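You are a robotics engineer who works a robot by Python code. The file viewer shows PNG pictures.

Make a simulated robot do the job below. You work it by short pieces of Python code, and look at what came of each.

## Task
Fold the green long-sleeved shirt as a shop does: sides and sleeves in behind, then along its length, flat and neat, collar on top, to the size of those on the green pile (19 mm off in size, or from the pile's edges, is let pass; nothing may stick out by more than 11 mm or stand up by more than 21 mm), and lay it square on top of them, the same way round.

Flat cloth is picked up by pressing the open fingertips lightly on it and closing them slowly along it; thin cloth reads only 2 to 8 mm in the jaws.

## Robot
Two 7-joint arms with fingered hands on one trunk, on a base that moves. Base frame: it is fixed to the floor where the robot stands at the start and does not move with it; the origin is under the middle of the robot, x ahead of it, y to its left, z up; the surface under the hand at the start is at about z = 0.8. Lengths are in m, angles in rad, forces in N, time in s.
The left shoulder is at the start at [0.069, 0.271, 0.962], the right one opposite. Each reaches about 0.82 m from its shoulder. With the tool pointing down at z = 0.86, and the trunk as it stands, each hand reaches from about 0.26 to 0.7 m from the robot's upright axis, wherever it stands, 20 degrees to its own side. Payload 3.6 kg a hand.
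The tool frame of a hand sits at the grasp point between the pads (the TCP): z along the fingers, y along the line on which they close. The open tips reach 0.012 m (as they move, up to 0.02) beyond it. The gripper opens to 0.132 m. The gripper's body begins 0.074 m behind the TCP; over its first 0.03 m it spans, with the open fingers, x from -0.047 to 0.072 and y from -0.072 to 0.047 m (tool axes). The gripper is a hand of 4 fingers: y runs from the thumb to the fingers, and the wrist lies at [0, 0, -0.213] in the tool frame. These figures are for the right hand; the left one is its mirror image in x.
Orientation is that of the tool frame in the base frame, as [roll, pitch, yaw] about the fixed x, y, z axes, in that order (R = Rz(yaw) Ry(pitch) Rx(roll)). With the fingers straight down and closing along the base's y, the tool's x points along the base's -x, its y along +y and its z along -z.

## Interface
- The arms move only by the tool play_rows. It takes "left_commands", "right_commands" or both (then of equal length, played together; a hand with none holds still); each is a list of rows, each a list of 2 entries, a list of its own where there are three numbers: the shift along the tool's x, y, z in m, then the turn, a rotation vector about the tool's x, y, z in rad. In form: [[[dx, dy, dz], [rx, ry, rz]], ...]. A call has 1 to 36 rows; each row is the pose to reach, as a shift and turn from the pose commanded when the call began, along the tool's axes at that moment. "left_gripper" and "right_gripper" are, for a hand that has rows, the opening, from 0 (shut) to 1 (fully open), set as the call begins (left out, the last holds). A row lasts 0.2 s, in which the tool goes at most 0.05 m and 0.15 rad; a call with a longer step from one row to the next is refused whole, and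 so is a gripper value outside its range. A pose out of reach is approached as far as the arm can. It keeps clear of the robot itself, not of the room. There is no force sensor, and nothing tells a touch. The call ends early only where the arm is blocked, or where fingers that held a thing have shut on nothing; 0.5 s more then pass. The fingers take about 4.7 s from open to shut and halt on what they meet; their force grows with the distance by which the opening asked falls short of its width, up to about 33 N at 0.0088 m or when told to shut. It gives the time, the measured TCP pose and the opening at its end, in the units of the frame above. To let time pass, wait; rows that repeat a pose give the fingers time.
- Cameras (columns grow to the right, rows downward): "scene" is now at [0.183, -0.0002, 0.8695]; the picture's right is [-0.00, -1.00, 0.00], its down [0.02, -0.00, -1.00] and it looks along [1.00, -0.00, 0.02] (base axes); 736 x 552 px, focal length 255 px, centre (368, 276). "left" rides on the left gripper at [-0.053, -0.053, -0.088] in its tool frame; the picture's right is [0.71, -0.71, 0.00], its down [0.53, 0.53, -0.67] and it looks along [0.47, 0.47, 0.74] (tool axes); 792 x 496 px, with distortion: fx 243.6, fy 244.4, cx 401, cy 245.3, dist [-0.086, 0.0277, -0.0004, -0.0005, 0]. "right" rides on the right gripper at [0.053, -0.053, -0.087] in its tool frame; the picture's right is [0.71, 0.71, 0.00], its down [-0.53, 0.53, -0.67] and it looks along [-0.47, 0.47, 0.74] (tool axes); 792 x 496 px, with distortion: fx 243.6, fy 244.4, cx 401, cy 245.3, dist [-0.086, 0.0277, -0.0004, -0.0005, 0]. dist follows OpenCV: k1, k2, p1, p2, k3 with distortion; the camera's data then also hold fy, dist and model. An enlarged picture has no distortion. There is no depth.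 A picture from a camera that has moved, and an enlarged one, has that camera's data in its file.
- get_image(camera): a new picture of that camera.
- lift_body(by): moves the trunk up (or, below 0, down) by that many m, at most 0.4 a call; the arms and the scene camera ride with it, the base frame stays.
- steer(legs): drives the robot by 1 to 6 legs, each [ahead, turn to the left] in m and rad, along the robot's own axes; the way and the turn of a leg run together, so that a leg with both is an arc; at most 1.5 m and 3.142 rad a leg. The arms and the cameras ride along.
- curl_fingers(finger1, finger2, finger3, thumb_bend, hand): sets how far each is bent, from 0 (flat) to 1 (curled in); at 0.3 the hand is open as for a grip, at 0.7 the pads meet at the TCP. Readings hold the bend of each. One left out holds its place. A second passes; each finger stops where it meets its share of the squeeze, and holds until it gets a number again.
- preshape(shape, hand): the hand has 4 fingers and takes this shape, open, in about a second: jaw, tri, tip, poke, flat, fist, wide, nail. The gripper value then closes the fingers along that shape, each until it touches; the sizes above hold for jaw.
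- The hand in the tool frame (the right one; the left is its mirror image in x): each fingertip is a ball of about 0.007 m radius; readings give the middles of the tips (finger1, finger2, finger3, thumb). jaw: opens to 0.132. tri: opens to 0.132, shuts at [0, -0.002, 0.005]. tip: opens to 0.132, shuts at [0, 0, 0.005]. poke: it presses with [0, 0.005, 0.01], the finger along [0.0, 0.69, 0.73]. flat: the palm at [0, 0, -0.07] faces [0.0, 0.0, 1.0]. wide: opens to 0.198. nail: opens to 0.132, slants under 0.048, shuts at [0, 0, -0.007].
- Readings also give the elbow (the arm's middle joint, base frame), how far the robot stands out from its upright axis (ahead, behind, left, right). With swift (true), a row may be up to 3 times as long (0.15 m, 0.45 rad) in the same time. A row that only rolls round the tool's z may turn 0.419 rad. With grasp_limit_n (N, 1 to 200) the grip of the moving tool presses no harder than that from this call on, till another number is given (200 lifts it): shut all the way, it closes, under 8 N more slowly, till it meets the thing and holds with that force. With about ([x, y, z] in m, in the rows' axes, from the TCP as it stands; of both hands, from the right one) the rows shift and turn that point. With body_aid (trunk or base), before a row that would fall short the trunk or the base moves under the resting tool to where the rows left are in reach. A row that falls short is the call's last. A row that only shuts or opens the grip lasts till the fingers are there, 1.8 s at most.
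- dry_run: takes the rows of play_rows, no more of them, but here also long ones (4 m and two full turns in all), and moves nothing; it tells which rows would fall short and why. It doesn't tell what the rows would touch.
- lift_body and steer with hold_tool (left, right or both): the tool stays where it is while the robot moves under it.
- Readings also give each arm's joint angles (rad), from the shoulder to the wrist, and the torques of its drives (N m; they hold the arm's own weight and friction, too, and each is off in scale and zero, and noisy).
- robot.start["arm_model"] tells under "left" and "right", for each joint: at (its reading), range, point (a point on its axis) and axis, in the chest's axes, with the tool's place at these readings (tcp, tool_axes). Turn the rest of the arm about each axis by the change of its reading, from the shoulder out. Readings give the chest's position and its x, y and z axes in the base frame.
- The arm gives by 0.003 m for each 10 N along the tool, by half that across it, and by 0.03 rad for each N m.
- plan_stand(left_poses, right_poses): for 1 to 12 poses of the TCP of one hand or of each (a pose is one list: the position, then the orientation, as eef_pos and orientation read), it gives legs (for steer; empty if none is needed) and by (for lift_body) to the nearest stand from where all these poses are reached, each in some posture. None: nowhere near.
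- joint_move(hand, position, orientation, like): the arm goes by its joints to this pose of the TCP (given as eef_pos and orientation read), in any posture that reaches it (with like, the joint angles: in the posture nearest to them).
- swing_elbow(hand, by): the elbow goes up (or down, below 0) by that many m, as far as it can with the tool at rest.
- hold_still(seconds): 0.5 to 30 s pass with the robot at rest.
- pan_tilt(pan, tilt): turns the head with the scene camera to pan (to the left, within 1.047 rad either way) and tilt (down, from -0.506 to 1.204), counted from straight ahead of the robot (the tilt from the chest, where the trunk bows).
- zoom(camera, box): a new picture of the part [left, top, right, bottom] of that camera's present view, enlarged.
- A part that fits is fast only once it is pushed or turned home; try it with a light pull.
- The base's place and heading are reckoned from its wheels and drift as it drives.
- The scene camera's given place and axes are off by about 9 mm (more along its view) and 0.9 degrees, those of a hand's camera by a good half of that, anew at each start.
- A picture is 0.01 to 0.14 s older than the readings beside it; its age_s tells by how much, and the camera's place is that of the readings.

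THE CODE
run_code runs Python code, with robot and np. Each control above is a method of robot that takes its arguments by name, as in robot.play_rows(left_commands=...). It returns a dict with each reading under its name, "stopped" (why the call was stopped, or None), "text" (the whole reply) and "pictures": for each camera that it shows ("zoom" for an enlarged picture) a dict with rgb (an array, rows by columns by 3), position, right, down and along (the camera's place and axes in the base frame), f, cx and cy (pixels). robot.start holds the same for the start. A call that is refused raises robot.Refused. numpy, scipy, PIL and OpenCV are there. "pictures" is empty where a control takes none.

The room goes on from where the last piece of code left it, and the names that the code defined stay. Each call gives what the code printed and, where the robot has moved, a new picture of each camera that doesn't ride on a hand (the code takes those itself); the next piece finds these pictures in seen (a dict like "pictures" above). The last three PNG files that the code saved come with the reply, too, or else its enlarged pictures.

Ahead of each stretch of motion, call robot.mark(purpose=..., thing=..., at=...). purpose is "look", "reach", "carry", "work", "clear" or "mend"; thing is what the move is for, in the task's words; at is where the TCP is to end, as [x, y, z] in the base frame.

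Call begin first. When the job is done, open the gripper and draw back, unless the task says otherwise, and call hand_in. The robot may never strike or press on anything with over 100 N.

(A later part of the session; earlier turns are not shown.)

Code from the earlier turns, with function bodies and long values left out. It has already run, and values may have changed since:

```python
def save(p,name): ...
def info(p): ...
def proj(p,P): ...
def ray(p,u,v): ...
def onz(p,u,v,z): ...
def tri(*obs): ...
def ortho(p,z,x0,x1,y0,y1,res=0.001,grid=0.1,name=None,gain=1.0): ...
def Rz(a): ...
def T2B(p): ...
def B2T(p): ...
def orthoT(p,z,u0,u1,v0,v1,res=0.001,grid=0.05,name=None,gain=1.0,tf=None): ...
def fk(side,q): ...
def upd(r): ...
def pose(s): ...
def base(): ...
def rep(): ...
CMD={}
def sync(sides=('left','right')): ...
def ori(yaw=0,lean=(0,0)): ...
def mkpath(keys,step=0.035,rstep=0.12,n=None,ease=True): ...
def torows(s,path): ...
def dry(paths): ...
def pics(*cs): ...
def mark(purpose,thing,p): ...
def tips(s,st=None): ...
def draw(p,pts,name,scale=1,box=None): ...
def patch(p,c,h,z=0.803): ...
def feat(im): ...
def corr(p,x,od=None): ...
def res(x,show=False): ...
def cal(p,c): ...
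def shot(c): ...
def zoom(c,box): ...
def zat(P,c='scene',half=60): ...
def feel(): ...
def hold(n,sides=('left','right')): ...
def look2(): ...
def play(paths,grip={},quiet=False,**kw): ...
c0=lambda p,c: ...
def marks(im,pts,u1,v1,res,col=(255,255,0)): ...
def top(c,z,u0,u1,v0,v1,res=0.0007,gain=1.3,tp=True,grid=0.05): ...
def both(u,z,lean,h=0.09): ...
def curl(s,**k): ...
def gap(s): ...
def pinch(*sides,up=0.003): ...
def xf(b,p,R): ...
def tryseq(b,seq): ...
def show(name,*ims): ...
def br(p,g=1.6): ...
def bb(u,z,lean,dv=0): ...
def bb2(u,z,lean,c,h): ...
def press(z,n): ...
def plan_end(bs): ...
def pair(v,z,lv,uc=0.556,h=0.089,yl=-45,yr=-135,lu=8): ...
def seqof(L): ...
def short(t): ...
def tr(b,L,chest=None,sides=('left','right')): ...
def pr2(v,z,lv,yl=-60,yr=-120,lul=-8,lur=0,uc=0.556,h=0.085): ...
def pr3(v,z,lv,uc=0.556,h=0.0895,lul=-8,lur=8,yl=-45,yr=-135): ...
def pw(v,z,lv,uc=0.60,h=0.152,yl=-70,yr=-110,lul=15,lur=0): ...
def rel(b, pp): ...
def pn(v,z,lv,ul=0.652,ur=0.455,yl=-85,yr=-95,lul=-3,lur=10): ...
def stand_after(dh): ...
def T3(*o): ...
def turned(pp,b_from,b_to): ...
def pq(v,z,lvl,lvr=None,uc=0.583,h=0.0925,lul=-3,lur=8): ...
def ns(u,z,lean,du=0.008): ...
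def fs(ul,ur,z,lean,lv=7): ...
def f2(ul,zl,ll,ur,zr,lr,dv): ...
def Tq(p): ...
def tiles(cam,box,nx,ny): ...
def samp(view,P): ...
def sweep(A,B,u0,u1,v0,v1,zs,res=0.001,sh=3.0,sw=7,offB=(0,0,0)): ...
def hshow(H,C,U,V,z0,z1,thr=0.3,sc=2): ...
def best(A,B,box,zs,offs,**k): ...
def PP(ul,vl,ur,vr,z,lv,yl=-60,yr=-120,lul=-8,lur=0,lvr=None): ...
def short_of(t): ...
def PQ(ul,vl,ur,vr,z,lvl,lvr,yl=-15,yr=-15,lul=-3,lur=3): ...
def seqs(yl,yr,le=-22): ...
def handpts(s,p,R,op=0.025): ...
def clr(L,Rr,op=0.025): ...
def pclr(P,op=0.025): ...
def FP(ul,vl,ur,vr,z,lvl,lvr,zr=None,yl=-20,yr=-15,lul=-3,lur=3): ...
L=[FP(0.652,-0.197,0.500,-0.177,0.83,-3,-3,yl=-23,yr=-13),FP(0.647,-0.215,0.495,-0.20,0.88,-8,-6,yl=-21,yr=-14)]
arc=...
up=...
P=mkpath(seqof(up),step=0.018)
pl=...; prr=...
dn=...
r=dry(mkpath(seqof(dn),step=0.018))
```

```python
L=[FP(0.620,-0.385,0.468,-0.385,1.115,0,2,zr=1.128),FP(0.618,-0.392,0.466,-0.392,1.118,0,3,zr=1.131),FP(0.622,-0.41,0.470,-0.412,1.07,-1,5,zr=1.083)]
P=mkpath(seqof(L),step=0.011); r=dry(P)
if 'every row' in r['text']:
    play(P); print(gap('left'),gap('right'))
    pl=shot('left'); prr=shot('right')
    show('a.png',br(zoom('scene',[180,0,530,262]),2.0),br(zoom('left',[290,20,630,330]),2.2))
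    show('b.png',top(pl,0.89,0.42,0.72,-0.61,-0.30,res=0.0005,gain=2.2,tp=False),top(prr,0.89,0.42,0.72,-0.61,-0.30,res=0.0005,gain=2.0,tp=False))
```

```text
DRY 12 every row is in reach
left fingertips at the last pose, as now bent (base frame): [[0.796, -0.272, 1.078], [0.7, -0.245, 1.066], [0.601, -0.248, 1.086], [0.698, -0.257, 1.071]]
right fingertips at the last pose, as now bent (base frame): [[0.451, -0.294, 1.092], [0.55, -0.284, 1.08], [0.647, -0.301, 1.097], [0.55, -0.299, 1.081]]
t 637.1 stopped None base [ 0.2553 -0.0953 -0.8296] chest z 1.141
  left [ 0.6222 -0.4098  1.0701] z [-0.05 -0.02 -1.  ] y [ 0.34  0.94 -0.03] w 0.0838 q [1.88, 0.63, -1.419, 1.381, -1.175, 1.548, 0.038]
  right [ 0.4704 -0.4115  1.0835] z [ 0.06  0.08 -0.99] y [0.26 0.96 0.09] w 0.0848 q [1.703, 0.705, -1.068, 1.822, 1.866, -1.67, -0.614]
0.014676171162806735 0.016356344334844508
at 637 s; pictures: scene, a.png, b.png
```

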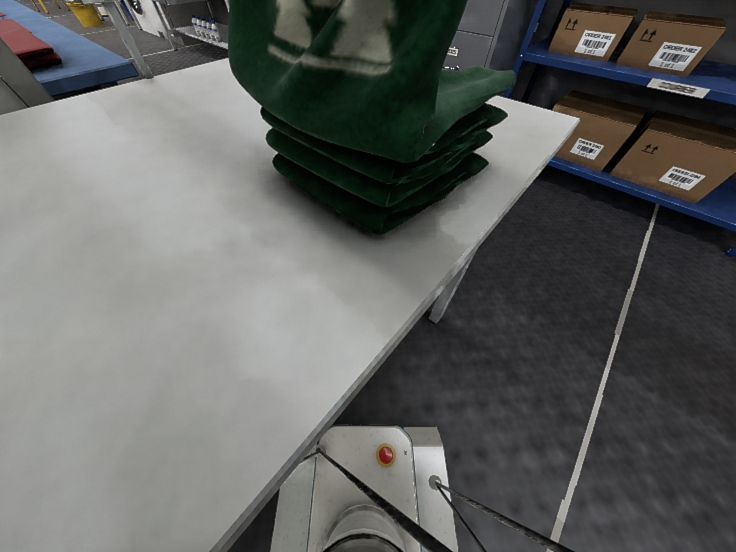

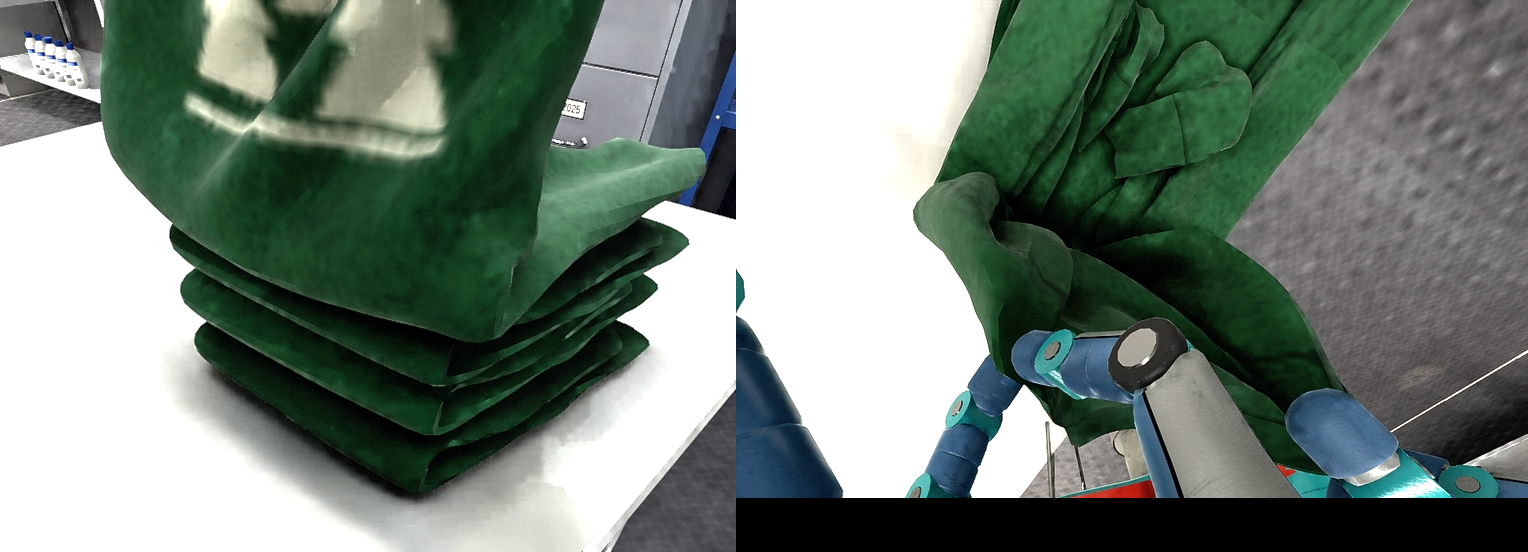

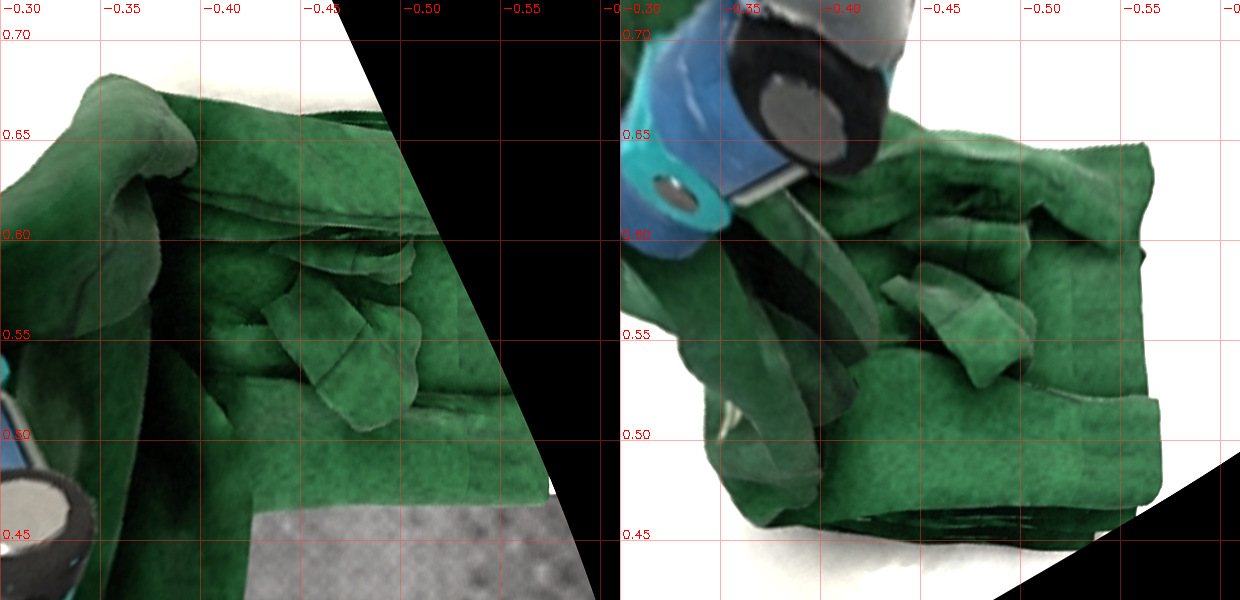

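```python
feel()
dn=[FP(0.627,-0.465,0.475,-0.472,1.025,-5,9,zr=1.035),FP(0.633,-0.51,0.481,-0.528,0.97,-8,12),FP(0.634,-0.532,0.482,-0.552,0.935,-9,14)]
P=mkpath(seqof(dn),step=0.015); print(pclr(P,0.007)); r=dry(P)
if 'every row' in r['text']:
    play(P); print(gap('left'),gap('right')); feel()
    ps=shot('scene'); pl=shot('left'); prr=shot('right')
    show('a.png',br(zoom('scene',[220,0,560,255]),2.0),br(pl,1.9))
    show('b.png',top(pl,0.905,0.42,0.72,-0.61,-0.30,res=0.0005,gain=2.2),top(prr,0.905,0.42,0.72,-0.61,-0.30,res=0.0005,gain=2.0))
```

```text
left cmd [ 0.622 -0.41   1.07 ] err [0.2 0.2 0.1] tips [[16.6, 4.3], [2.9, -0.8]] w 0.0838 tq [14.19, 4.17, 5.49, -1.71]
  right cmd [ 0.47  -0.412  1.083] err [0.4 0.5 0.5] tips [[13.4, 4.0], [-2.8, 1.8]] w 0.0848 tq [16.7, 3.9, 4.6, -1.08]
(0.023, 4, 1)
DRY 16 every row is in reach
left fingertips at the last pose, as now bent (base frame): [[0.834, -0.387, 0.948], [0.739, -0.362, 0.929], [0.64, -0.363, 0.947], [0.737, -0.374, 0.936]]
right fingertips at the last pose, as now bent (base frame): [[0.494, -0.43, 0.948], [0.594, -0.417, 0.935], [0.691, -0.436, 0.945], [0.593, -0.433, 0.933]]
t 643.4 stopped None base [ 0.2553 -0.0953 -0.8296] chest z 1.141
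  left [ 0.6342 -0.5319  0.9351] z [-0.05 -0.16 -0.99] y [ 0.34  0.93 -0.17] w 0.0842 q [1.684, 0.229, -1.484, 0.784, -1.34, 1.292, -0.229]
  right [ 0.4824 -0.5519  0.9355] z [ 0.05  0.23 -0.97] y [0.25 0.94 0.24] w 0.0848 q [1.367, 0.768, -1.157, 1.477, 1.726, -1.52, -1.175]
0.014676171162806735 0.015746110630882788
  left cmd [ 0.634 -0.532  0.935] err [0.2 0.1 0.1] tips [[16.6, 4.3], [2.9, -0.8]] w 0.0842 tq [16.5, 5.94, 4.32, -0.91]
  right cmd [ 0.482 -0.552  0.935] err [0.4 0.1 0.5] tips [[13.4, 4.0], [-2.3, 2.8]] w 0.0848 tq [18.5, 4.29, 4.48, -0.01]
at 643 s; pictures: scene, a.png, b.png
```

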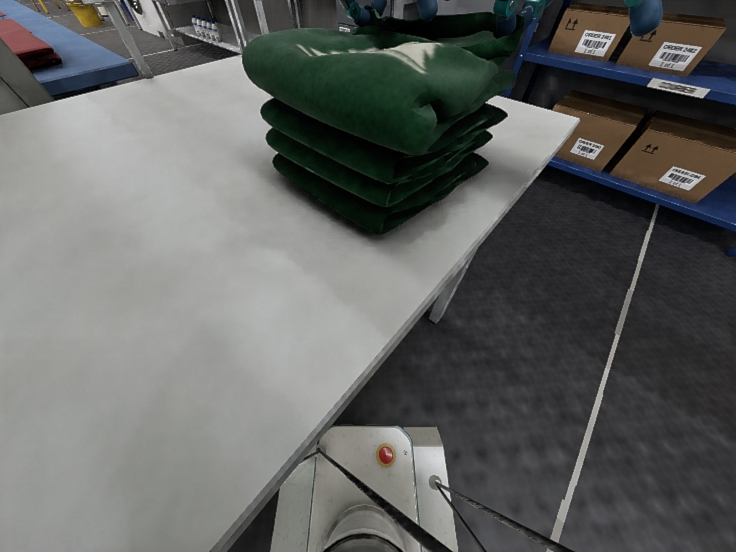

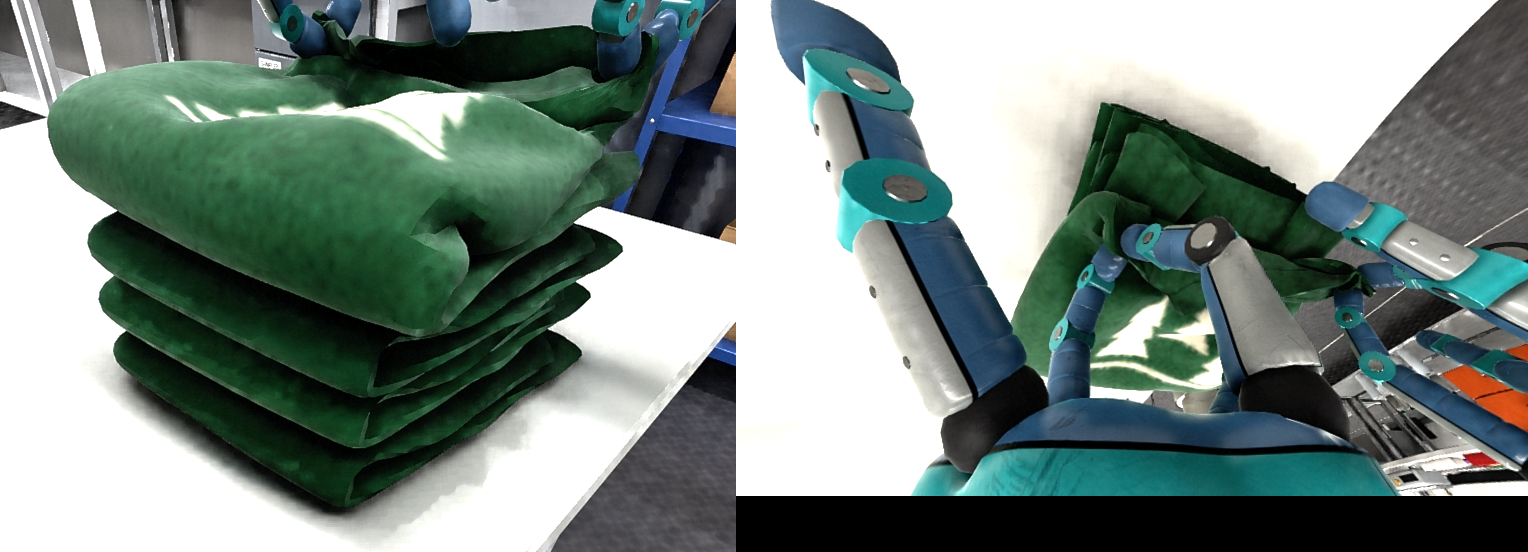

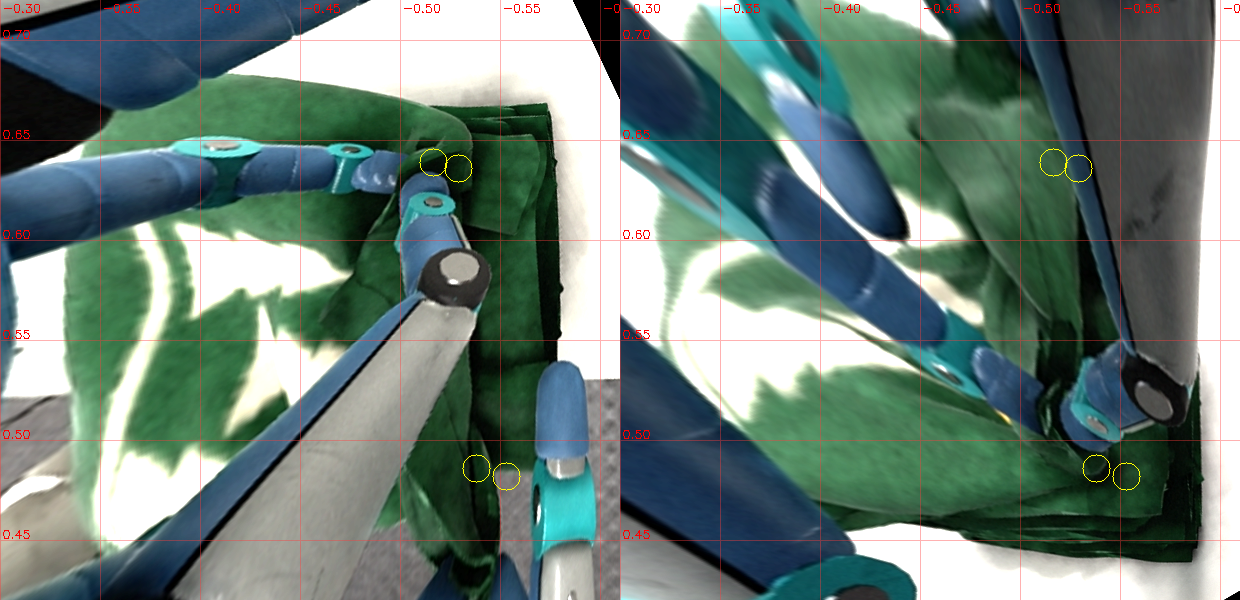

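```python
zs1=zoom('scene',[230,0,540,200]); zl1=zoom('left',[260,180,640,420]); zr1=zoom('right',[340,170,700,400])
show('a.png',br(zs1,1.3),br(zl1,1.2)); show('b.png',br(zr1,1.3))
for x,y in ((245,60),(270,36),(320,28),(400,38),(470,55),(420,152),(262,88)):
    o,d=ray(Tq(ps),x,y); print((x,y),[(o+d*(v-o[1])/d[1]).round(3).tolist() for v in (-0.36,-0.40,-0.44)])
```

```text
(245, 60) [[0.643, -0.36, 0.915], [0.722, -0.4, 0.894], [0.801, -0.44, 0.874]]
(270, 36) [[0.593, -0.36, 0.938], [0.657, -0.4, 0.923], [0.722, -0.44, 0.909]]
(320, 28) [[0.534, -0.36, 0.949], [0.582, -0.4, 0.938], [0.629, -0.44, 0.927]]
(400, 38) [[0.471, -0.36, 0.953], [0.501, -0.4, 0.943], [0.531, -0.44, 0.933]]
(470, 55) [[0.43, -0.36, 0.953], [0.449, -0.4, 0.943], [0.467, -0.44, 0.933]]
(420, 152) [[0.447, -0.36, 0.901], [0.471, -0.4, 0.877], [0.494, -0.44, 0.853]]
(262, 88) [[0.627, -0.36, 0.897], [0.701, -0.4, 0.871], [0.775, -0.44, 0.846]]
at 646 s; pictures: a.png, b.png
```

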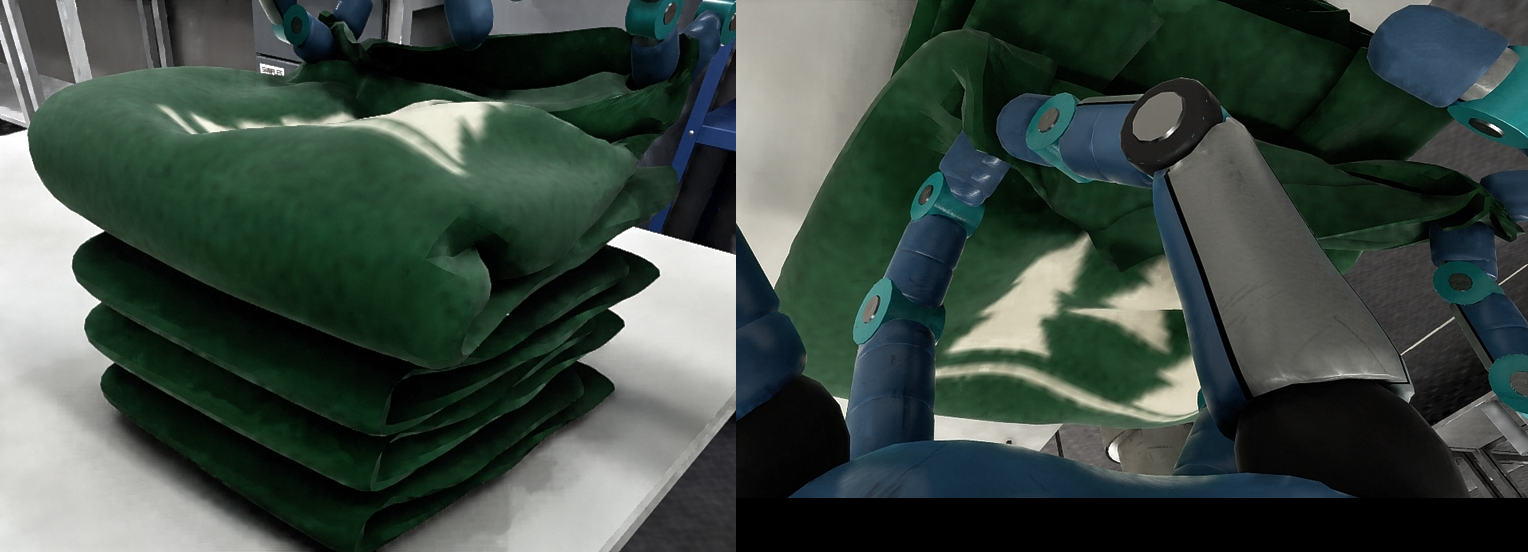

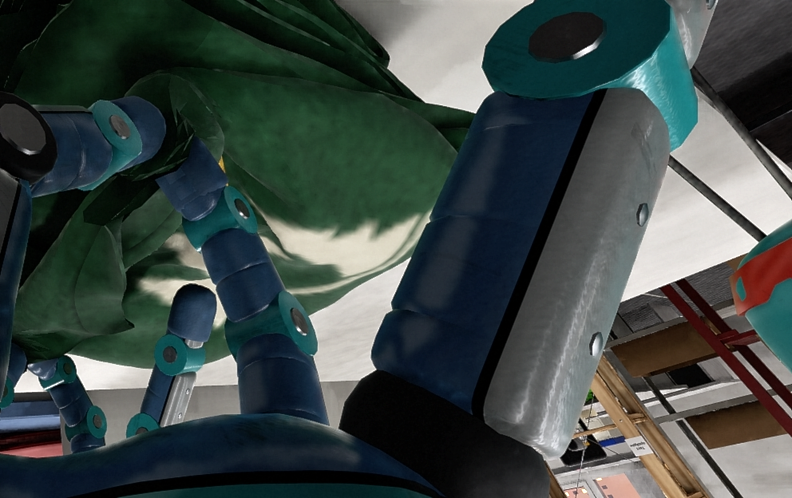

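```python
back=[FP(0.632,-0.505,0.480,-0.52,0.98,-7,10),FP(0.630,-0.45,0.478,-0.455,1.04,-4,6,zr=1.05),FP(0.630,-0.375,0.478,-0.372,1.07,0,2,zr=1.083),FP(0.634,-0.295,0.482,-0.288,1.04,-5,-3,zr=1.05),FP(0.638,-0.225,0.486,-0.212,0.96,-8,-5,zr=0.965),FP(0.640,-0.197,0.488,-0.182,0.88,-8,-4),FP(0.640,-0.198,0.488,-0.182,0.822,-8,-3)]
P=mkpath(seqof(back),step=0.022); print(pclr(P,0.007)); r=dry(P)
if 'every row' in r['text']:
    mark('mend','green shirt: open the half fold to narrow the far side',back[-1][1][0])
    play(P); print(gap('left'),gap('right'))
    ps=shot('scene'); pl=shot('left'); prr=shot('right')
    show('a.png',br(pl,1.7),br(prr,1.7))
```

```text
(0.013, 0, 1)
DRY 29 every row is in reach
left fingertips at the last pose, as now bent (base frame): [[0.766, -0.06, 0.834], [0.67, -0.035, 0.816], [0.571, -0.036, 0.834], [0.669, -0.047, 0.823]]
right fingertips at the last pose, as now bent (base frame): [[0.417, -0.064, 0.827], [0.517, -0.056, 0.817], [0.613, -0.071, 0.839], [0.516, -0.07, 0.82]]
t 655.4 stopped None base [ 0.2553 -0.0953 -0.8296] chest z 1.1411
  left [ 0.6402 -0.1974  0.822 ] z [-0.05 -0.14 -0.99] y [ 0.34  0.93 -0.15] w 0.0842 q [1.335, 1.138, -1.681, 2.285, -1.948, 1.026, 0.415]
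  right [ 0.488  -0.1822  0.8217] z [ 0.05 -0.06 -1.  ] y [ 0.26  0.96 -0.04] w 0.0848 q [1.518, -0.079, -1.539, 1.709, 1.283, -1.424, -0.023]
0.014676171162806735 0.01655234122412899
at 655 s; pictures: scene, a.png
```

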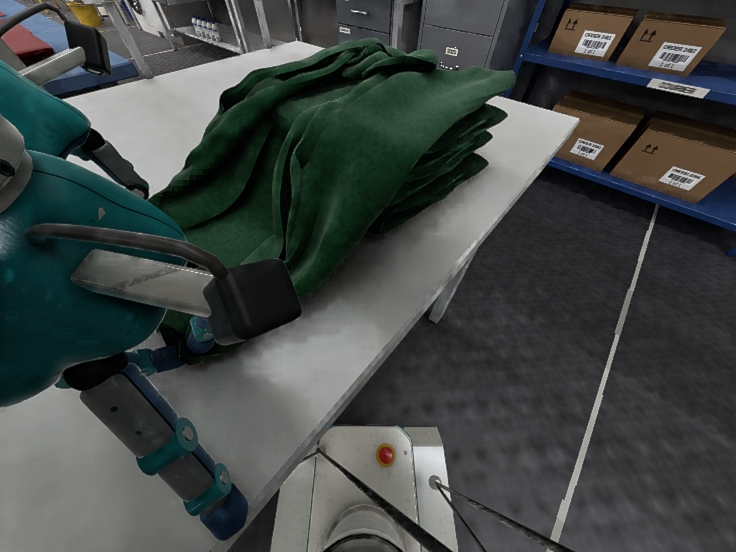

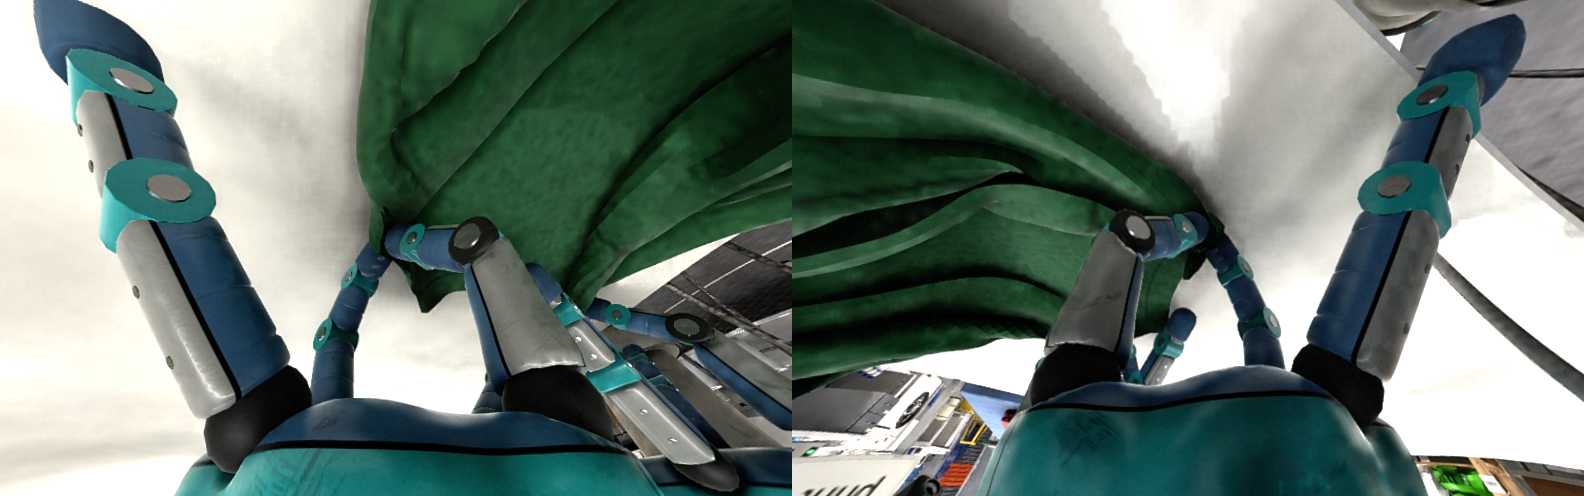

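```python
mark('mend','green shirt: far flap at the fold line',[0.635,-0.36,0.98])
curl('left',finger2=0.57,thumb_bend=0.68)
L=[([0.642,-0.182,0.826],ori(-20,(-3,-6))),([0.645,-0.185,0.87],ori(-24,(-3,-4))),([0.645,-0.25,0.95],ori(-50,(-2,-3))),([0.64,-0.35,0.985],ori(-80,(0,0)))]
P=mkpath({'left':L},step=0.03); print(min(clr(a,CMD['right']) for a in P['left'])); r=dry(P)
if 'every row' in r['text']:
    play(P); print(gap('right'))
    ps=shot('scene'); pl=shot('left'); prr=shot('right')
    show('a.png',br(zoom('scene',[130,20,530,320]),2.0),br(pl,1.7))
    show('b.png',top(pl,0.895,0.42,0.72,-0.61,-0.15,res=0.0005,gain=2.0),top(pl,0.83,0.42,0.72,-0.40,-0.10,res=0.0005,gain=2.0))
```

```text
curl left [[28.8, 5.0], [-10.0, 5.0]] [0.0, 0.56, 0.01, 0.68] 
(0.026, 0, 6)
DRY 12 every row is in reach
left fingertips at the last pose, as now bent (base frame): [[0.74, -0.288, 0.997], [0.729, -0.187, 0.98], [0.664, -0.108, 0.997], [0.693, -0.202, 0.98]]
t 659.3 stopped None base [ 0.2553 -0.0953 -0.8296] chest z 1.1417
  left [ 0.6401 -0.35    0.9855] z [-0. -0. -1.] y [ 0.99  0.17 -0.  ] w 0.0851 q [1.733, 0.784, -1.48, 1.723, -1.339, 1.415, -0.88]
  right [ 0.488  -0.1819  0.8217] z [ 0.05 -0.06 -1.  ] y [ 0.26  0.96 -0.04] w 0.0848 q [1.517, -0.08, -1.539, 1.709, 1.281, -1.424, -0.023]
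0.01655234122412899
at 659 s; pictures: scene, a.png, b.png
```

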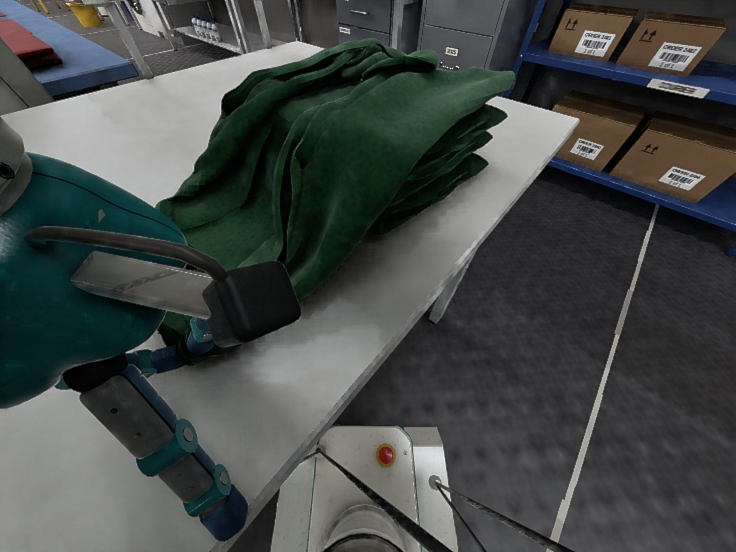

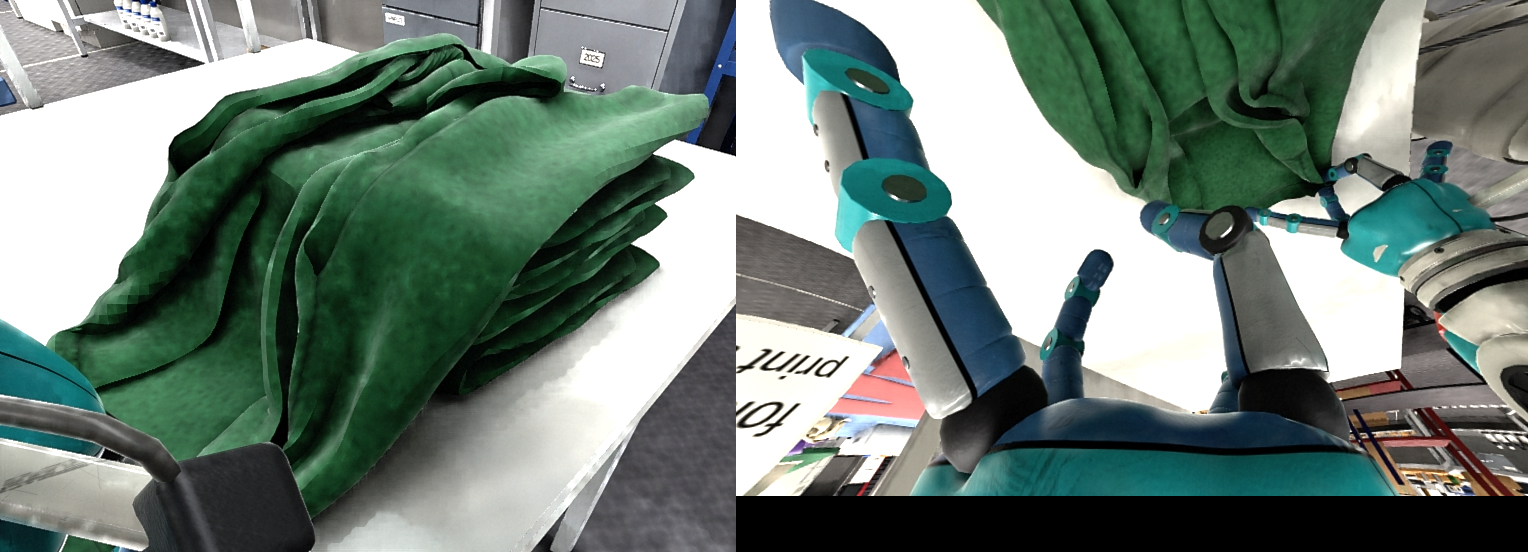

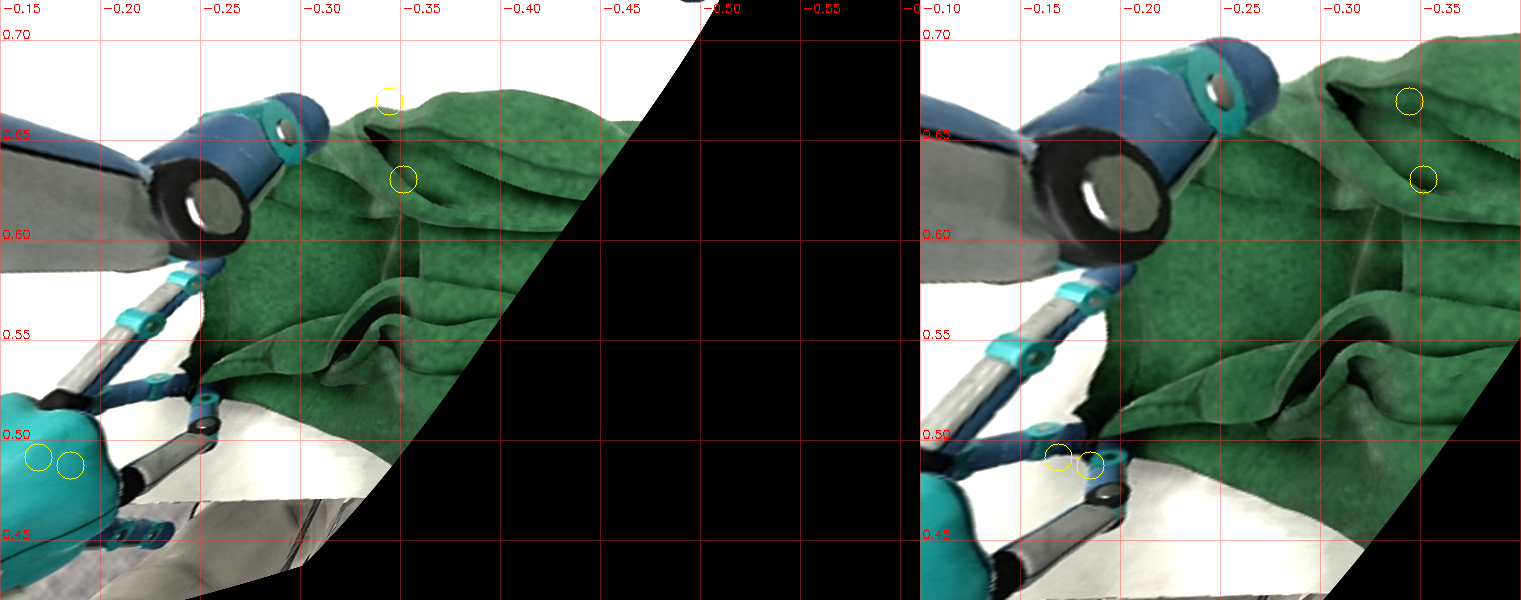

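```python
zs1=zoom('scene',[190,60,390,210]); zl1=zoom('left',[270,0,630,225])
show('a.png',br(zs1,2.6),br(zl1,1.9))
```

```text
at 659 s; pictures: a.png
```

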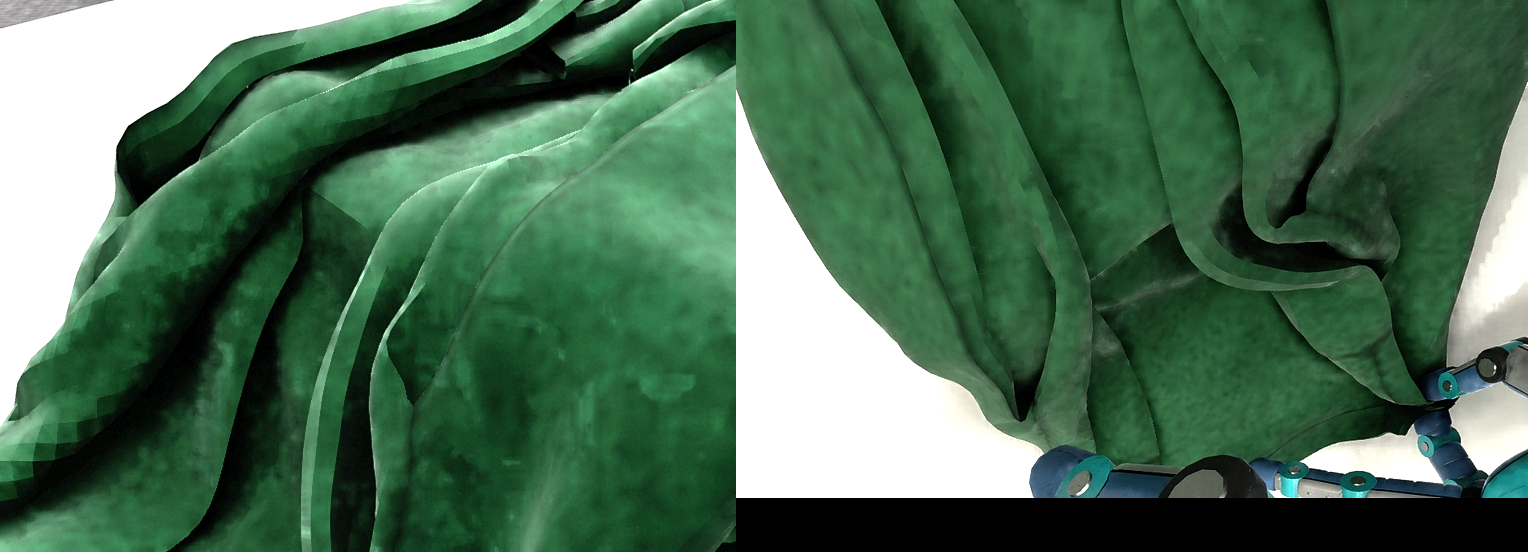

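```python
print('far armpit',T3((zs1,120,155),(zl1,285,420)))
print('near armpit',T3((zs1,413,402),(zl1,570,210)),T3((zs1,388,340),(zl1,545,232)))
print('body crease',T3((zs1,310,190),(zl1,360,280)))
def epi(p1,xy,p2,zsr):
    o,d=ray(p1,*xy); return [((B2T(o+d*(z-o[2])/d[2])).round(3).tolist(),proj(p2,o+d*(z-o[2])/d[2]).round().tolist()) for z in zsr]
for nm,xy in {'far flap edge':(215,190),'far fold':(60,230),'far sleeve edge':(300,130),'near flap edge':(597,100),'near sleeve edge':(415,130),'near edge':(765,170)}.items():
    print(nm,*epi(zl1,xy,zs1,(0.87,0.885,0.90,0.915)),sep='\n   ')
```

```text
far armpit (array([ 0.6578, -0.3299,  0.8872]), [0.0016, 0.0016])
near armpit (array([ 0.5392, -0.3277,  0.8665]), [0.0005, 0.0005]) (array([ 0.5501, -0.3307,  0.876 ]), [0.0013, 0.0013])
body crease (array([ 0.6081, -0.3552,  0.8842]), [0.0002, 0.0002])
far flap edge
   ([0.634, -0.402, 0.87], [402.0, 167.0])
   ([0.632, -0.403, 0.885], [398.0, 110.0])
   ([0.629, -0.403, 0.9], [394.0, 48.0])
   ([0.626, -0.404, 0.915], [389.0, -22.0])
far fold
   ([0.685, -0.425, 0.87], [358.0, 103.0])
   ([0.679, -0.424, 0.885], [356.0, 53.0])
   ([0.672, -0.422, 0.9], [353.0, -2.0])
   ([0.666, -0.421, 0.915], [350.0, -64.0])
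far sleeve edge
   ([0.603, -0.399, 0.87], [462.0, 202.0])
   ([0.602, -0.399, 0.885], [456.0, 142.0])
   ([0.602, -0.4, 0.9], [449.0, 75.0])
   ([0.602, -0.401, 0.915], [441.0, 1.0])
near flap edge
   ([0.526, -0.353, 0.87], [527.0, 364.0])
   ([0.532, -0.357, 0.885], [517.0, 284.0])
   ([0.537, -0.361, 0.9], [506.0, 197.0])
   ([0.543, -0.365, 0.915], [494.0, 102.0])
near sleeve edge
   ([0.574, -0.378, 0.87], [475.0, 260.0])
   ([0.576, -0.38, 0.885], [467.0, 193.0])
   ([0.578, -0.383, 0.9], [459.0, 119.0])
   ([0.58, -0.385, 0.915], [451.0, 38.0])
near edge
   ([0.487, -0.304, 0.87], [482.0, 541.0])
   ([0.495, -0.311, 0.885], [472.0, 437.0])
   ([0.504, -0.319, 0.9], [461.0, 326.0])
   ([0.512, -0.327, 0.915], [450.0, 207.0])
at 659 s; pictures: none, as the robot has not moved
```

```python
curl('left',finger2=0.63,thumb_bend=0.63)
R1=ori(-82,(22,0)); p1=np.array([0.648,-0.357,0.903])
P=mkpath({'left':[(p1-0.035*R1[:,2]+[0,0,0.005],R1),(p1,R1)]},step=0.018); print(min(clr(a,CMD['right']) for a in P['left'])); r=dry(P)
if 'every row' in r['text']:
    mark('mend','green shirt: far flap at the fold line',p1)
    play(P,quiet=True); feel()
    show('a.png',br(zoom('scene',[170,20,370,170]),2.4),br(zoom('left',[260,80,560,330]),1.9))
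```

```text
curl left [[18.8, 4.6], [-18.7, 5.4]] [0.0, 0.63, 0.01, 0.63] 
(0.078, 0, 1)
DRY 7 every row is in reach
left fingertips at the last pose, as now bent (base frame): [[0.741, -0.296, 0.919], [0.73, -0.196, 0.906], [0.673, -0.112, 0.909], [0.698, -0.209, 0.892]]
  left cmd [ 0.648 -0.357  0.903] err [-1.5  0.   1.9] tips [[18.8, 4.6], [-15.8, 4.3]] w 0.0858 tq [11.7, 5.2, 3.86, -1.25]
  right cmd [ 0.488 -0.182  0.822] err [-0.6  0.4 -0.1] tips [[13.4, 4.0], [-3.1, 2.7]] w 0.0848 tq [12.91, 2.08, 4.46, 0.17]
at 662 s; pictures: scene, a.png
```

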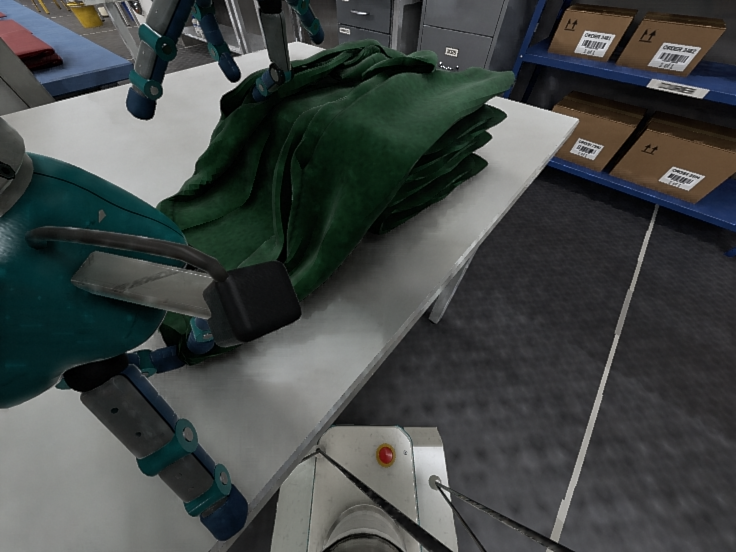

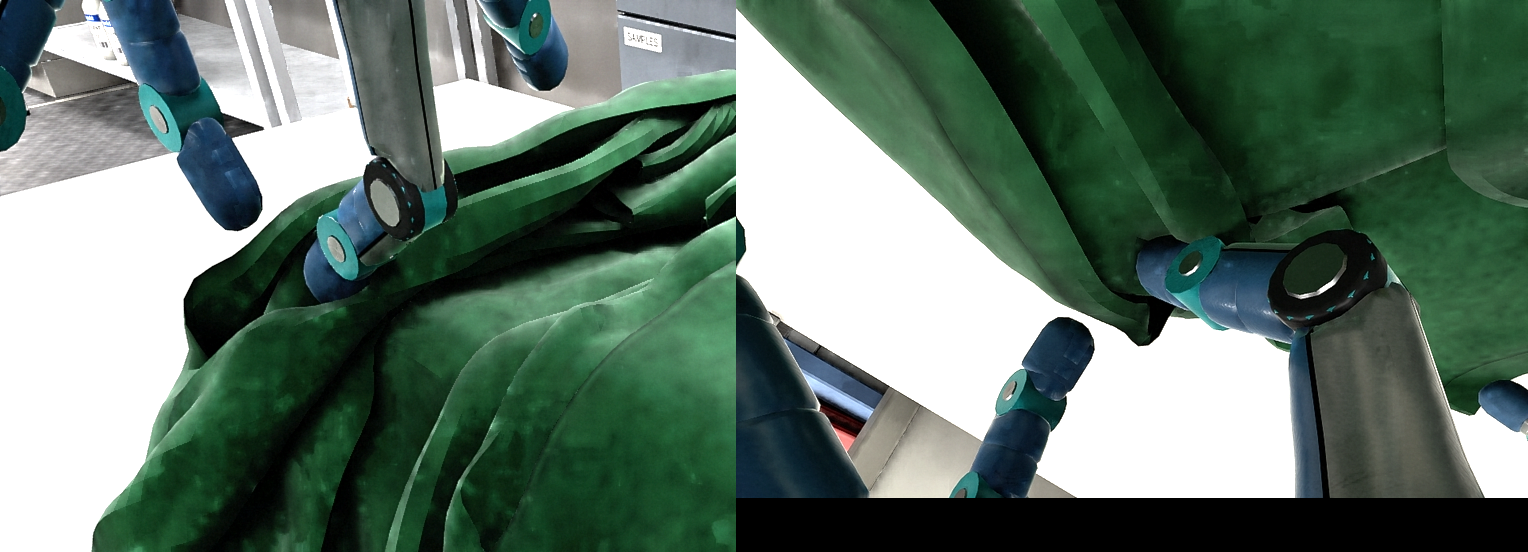

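```python
R1=ori(-82,(8,0)); p1=np.array([0.652,-0.359,0.9015])
play(mkpath({'left':[(p1+[0,0,0.003],ori(-82,(14,0))),(p1,R1)]},step=0.01,rstep=0.09),quiet=True); feel()
pinch('left')
show('a.png',br(zoom('scene',[170,20,370,170]),2.4),br(zoom('left',[260,80,560,330]),1.9))
```

```text
left cmd [ 0.652  -0.359   0.9015] err [-0.   0.7  1.1] tips [[18.8, 4.6], [-15.8, 4.3]] w 0.0861 tq [12.86, 4.01, 5.29, -1.39]
  right cmd [ 0.488 -0.182  0.822] err [-0.4  0.4 -0.1] tips [[13.4, 4.0], [-3.1, 2.7]] w 0.0848 tq [13.13, 1.84, 4.41, 0.12]
 curl left [[12.1, 3.6], [-3.0, 2.0]] [0.0, 0.68, 0.01, 0.68] 
gaps [np.float64(0.0152)]
at 664 s; pictures: scene, a.png
```

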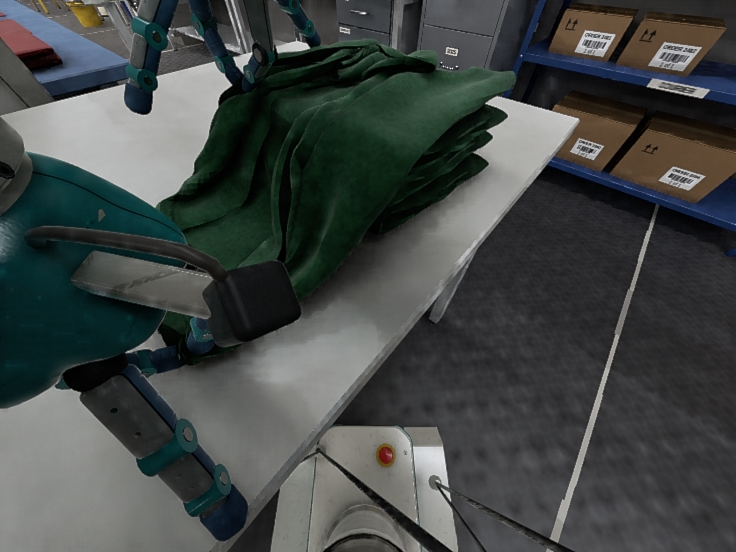

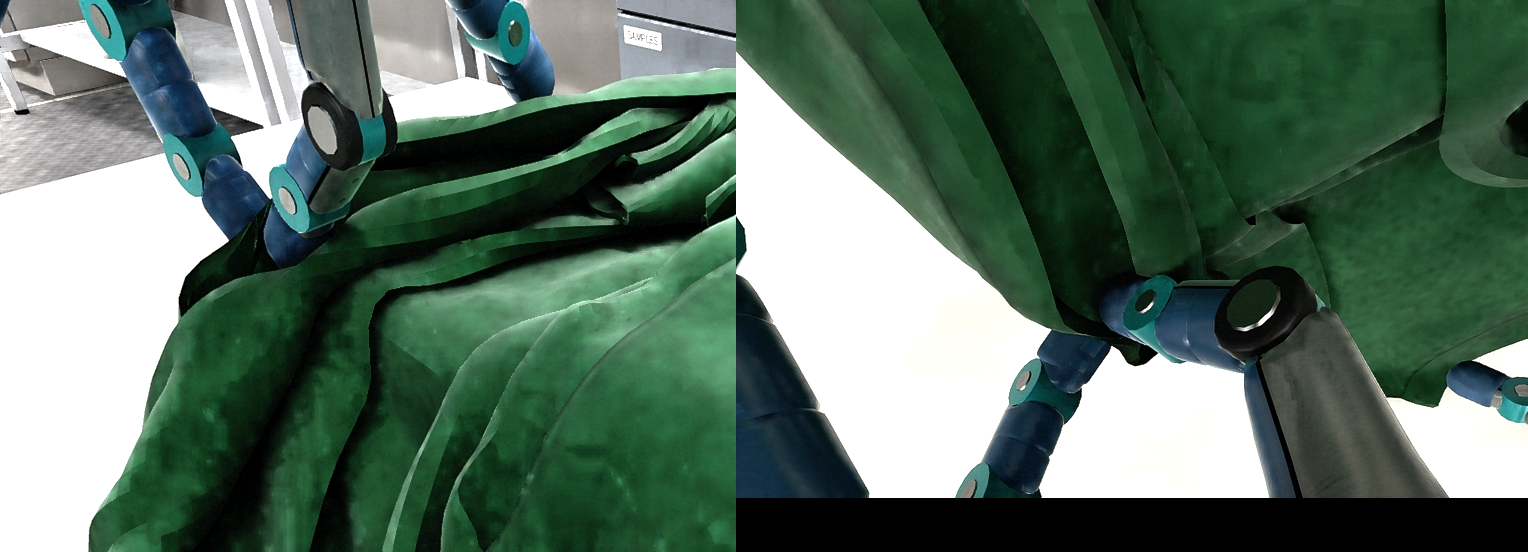

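```python
L=[([0.648,-0.36,0.925],ori(-84,(12,0))),([0.62,-0.362,0.93],ori(-86,(22,0))),([0.592,-0.364,0.917],ori(-88,(30,0)))]
P=mkpath({'left':L},step=0.012,rstep=0.08); print(min(clr(a,CMD['right']) for a in P['left'])); r=dry(P)
if 'every row' in r['text']:
    mark('mend','green shirt: fold far flap deeper',L[-1][0])
    play(P,quiet=True); print(gap('left'),gap('right'))
    pl=shot('left')
    show('a.png',br(zoom('scene',[130,0,530,300]),2.2),br(pl,1.8))
```

```text
(0.073, 0, 6)
DRY 9 left hand would fall short: row 9 (row 9: the arm would meet the other arm; short by 0.004 m and 0.017 rad; the last pose is in reach with the trunk moved by -0.05 m; with body_aid the robot looks for a place from which the rows are in reach)
left fingertips at the last pose, as now bent (base frame): [[0.677, -0.318, 0.929], [0.67, -0.219, 0.92], [0.628, -0.129, 0.926], [0.657, -0.223, 0.914]]
at 665 s; pictures: scene
```

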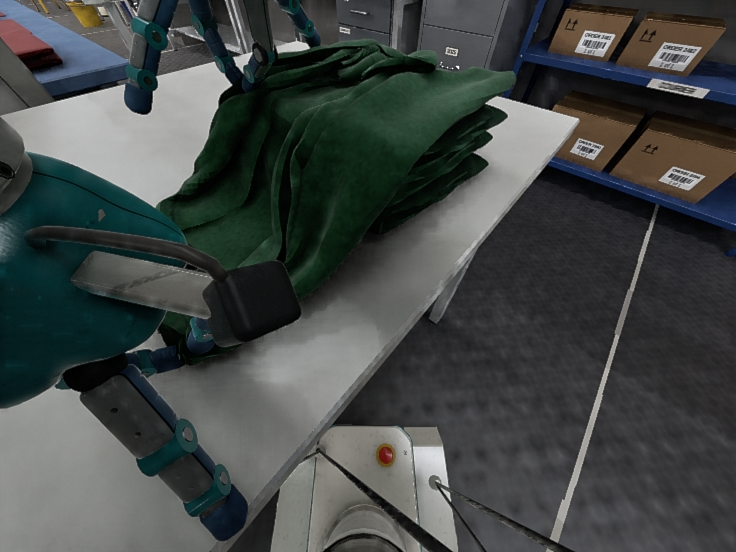

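```python
L=[([0.648,-0.36,0.925],ori(-84,(10,0))),([0.62,-0.362,0.93],ori(-86,(15,0))),([0.592,-0.364,0.917],ori(-88,(18,0)))]
P=mkpath({'left':L},step=0.012,rstep=0.08); r=dry(P)
if 'every row' in r['text']:
    mark('mend','green shirt: fold far flap deeper',L[-1][0])
    play(P,quiet=True); print(gap('left'),gap('right'))
    pl=shot('left')
    show('a.png',br(zoom('scene',[130,0,530,300]),2.2),br(pl,1.8))
```

```text
DRY 9 every row is in reach
left fingertips at the last pose, as now bent (base frame): [[0.68, -0.318, 0.93], [0.67, -0.219, 0.918], [0.63, -0.128, 0.927], [0.656, -0.223, 0.914]]
0.015095032295427526 0.01655234122412899
at 667 s; pictures: scene, a.png
```

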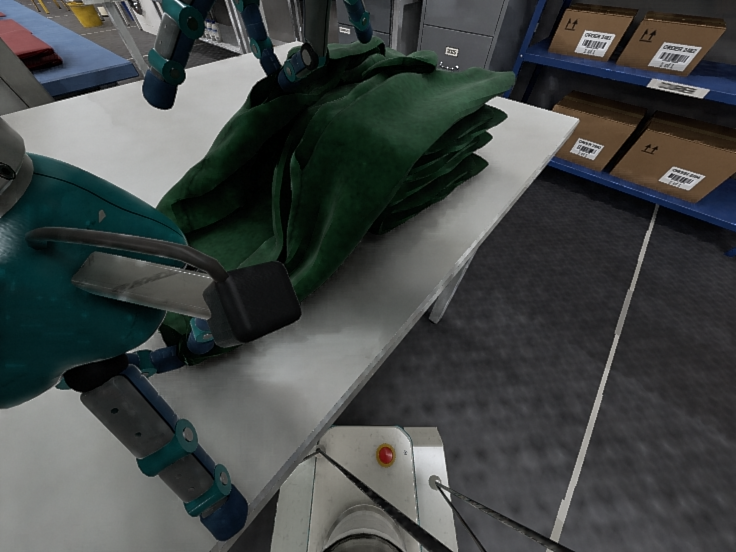

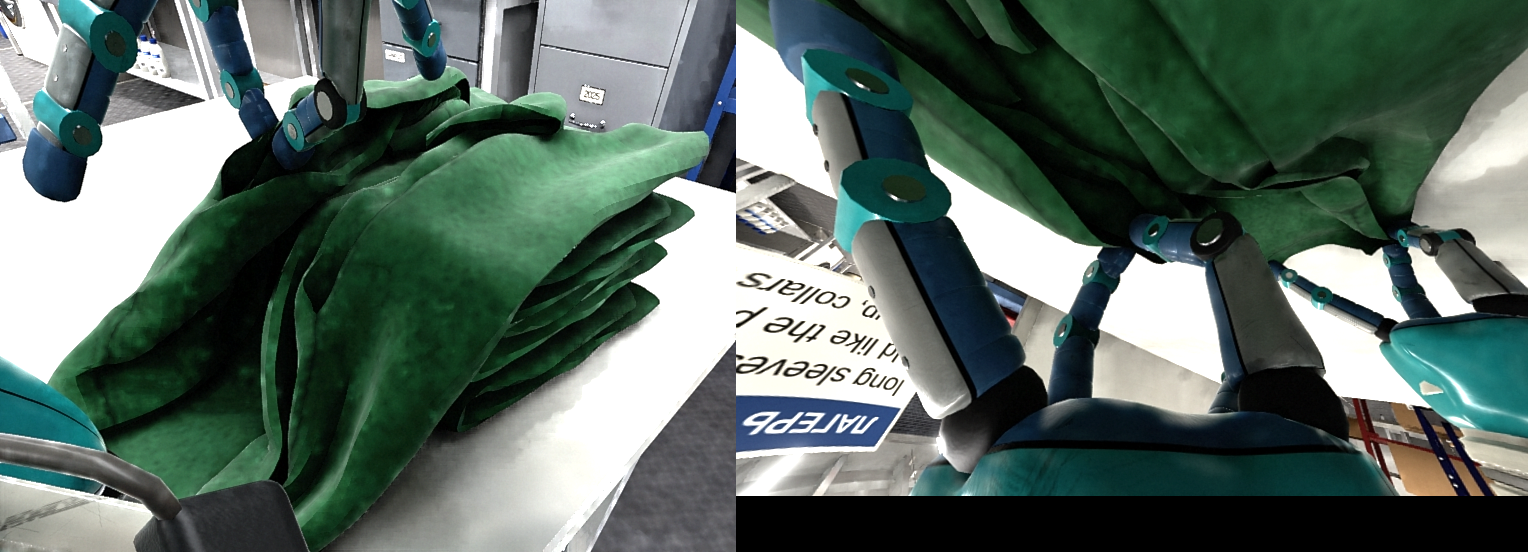

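```python
play(mkpath({'left':[([0.585,-0.368,0.909],ori(-88,(17,0)))]},step=0.006),quiet=True)
curl('left',thumb_bend=0.61,finger2=0.69)
L=[([0.58,-0.37,0.906],ori(-88,(6,0))),([0.582,-0.372,0.94],ori(-88,(3,0))),([0.625,-0.385,1.0],ori(-88,(0,0)))]
P=mkpath({'left':L},step=0.02,rstep=0.1); r=dry(P)
if 'every row' in r['text']:
    play(P,quiet=True)
    pl=shot('left')
    show('a.png',br(zoom('scene',[130,0,530,300]),2.2),br(pl,1.8))
    show('b.png',top(pl,0.90,0.42,0.72,-0.61,-0.20,res=0.0005,gain=2.0))
```

```text
curl left [[9.5, 4.9], [-19.3, 4.6]] [0.0, 0.69, 0.01, 0.62] 
DRY 9 every row is in reach
left fingertips at the last pose, as now bent (base frame): [[0.721, -0.33, 1.012], [0.704, -0.233, 0.994], [0.67, -0.141, 1.012], [0.676, -0.241, 0.995]]
at 673 s; pictures: scene, a.png, b.png
```

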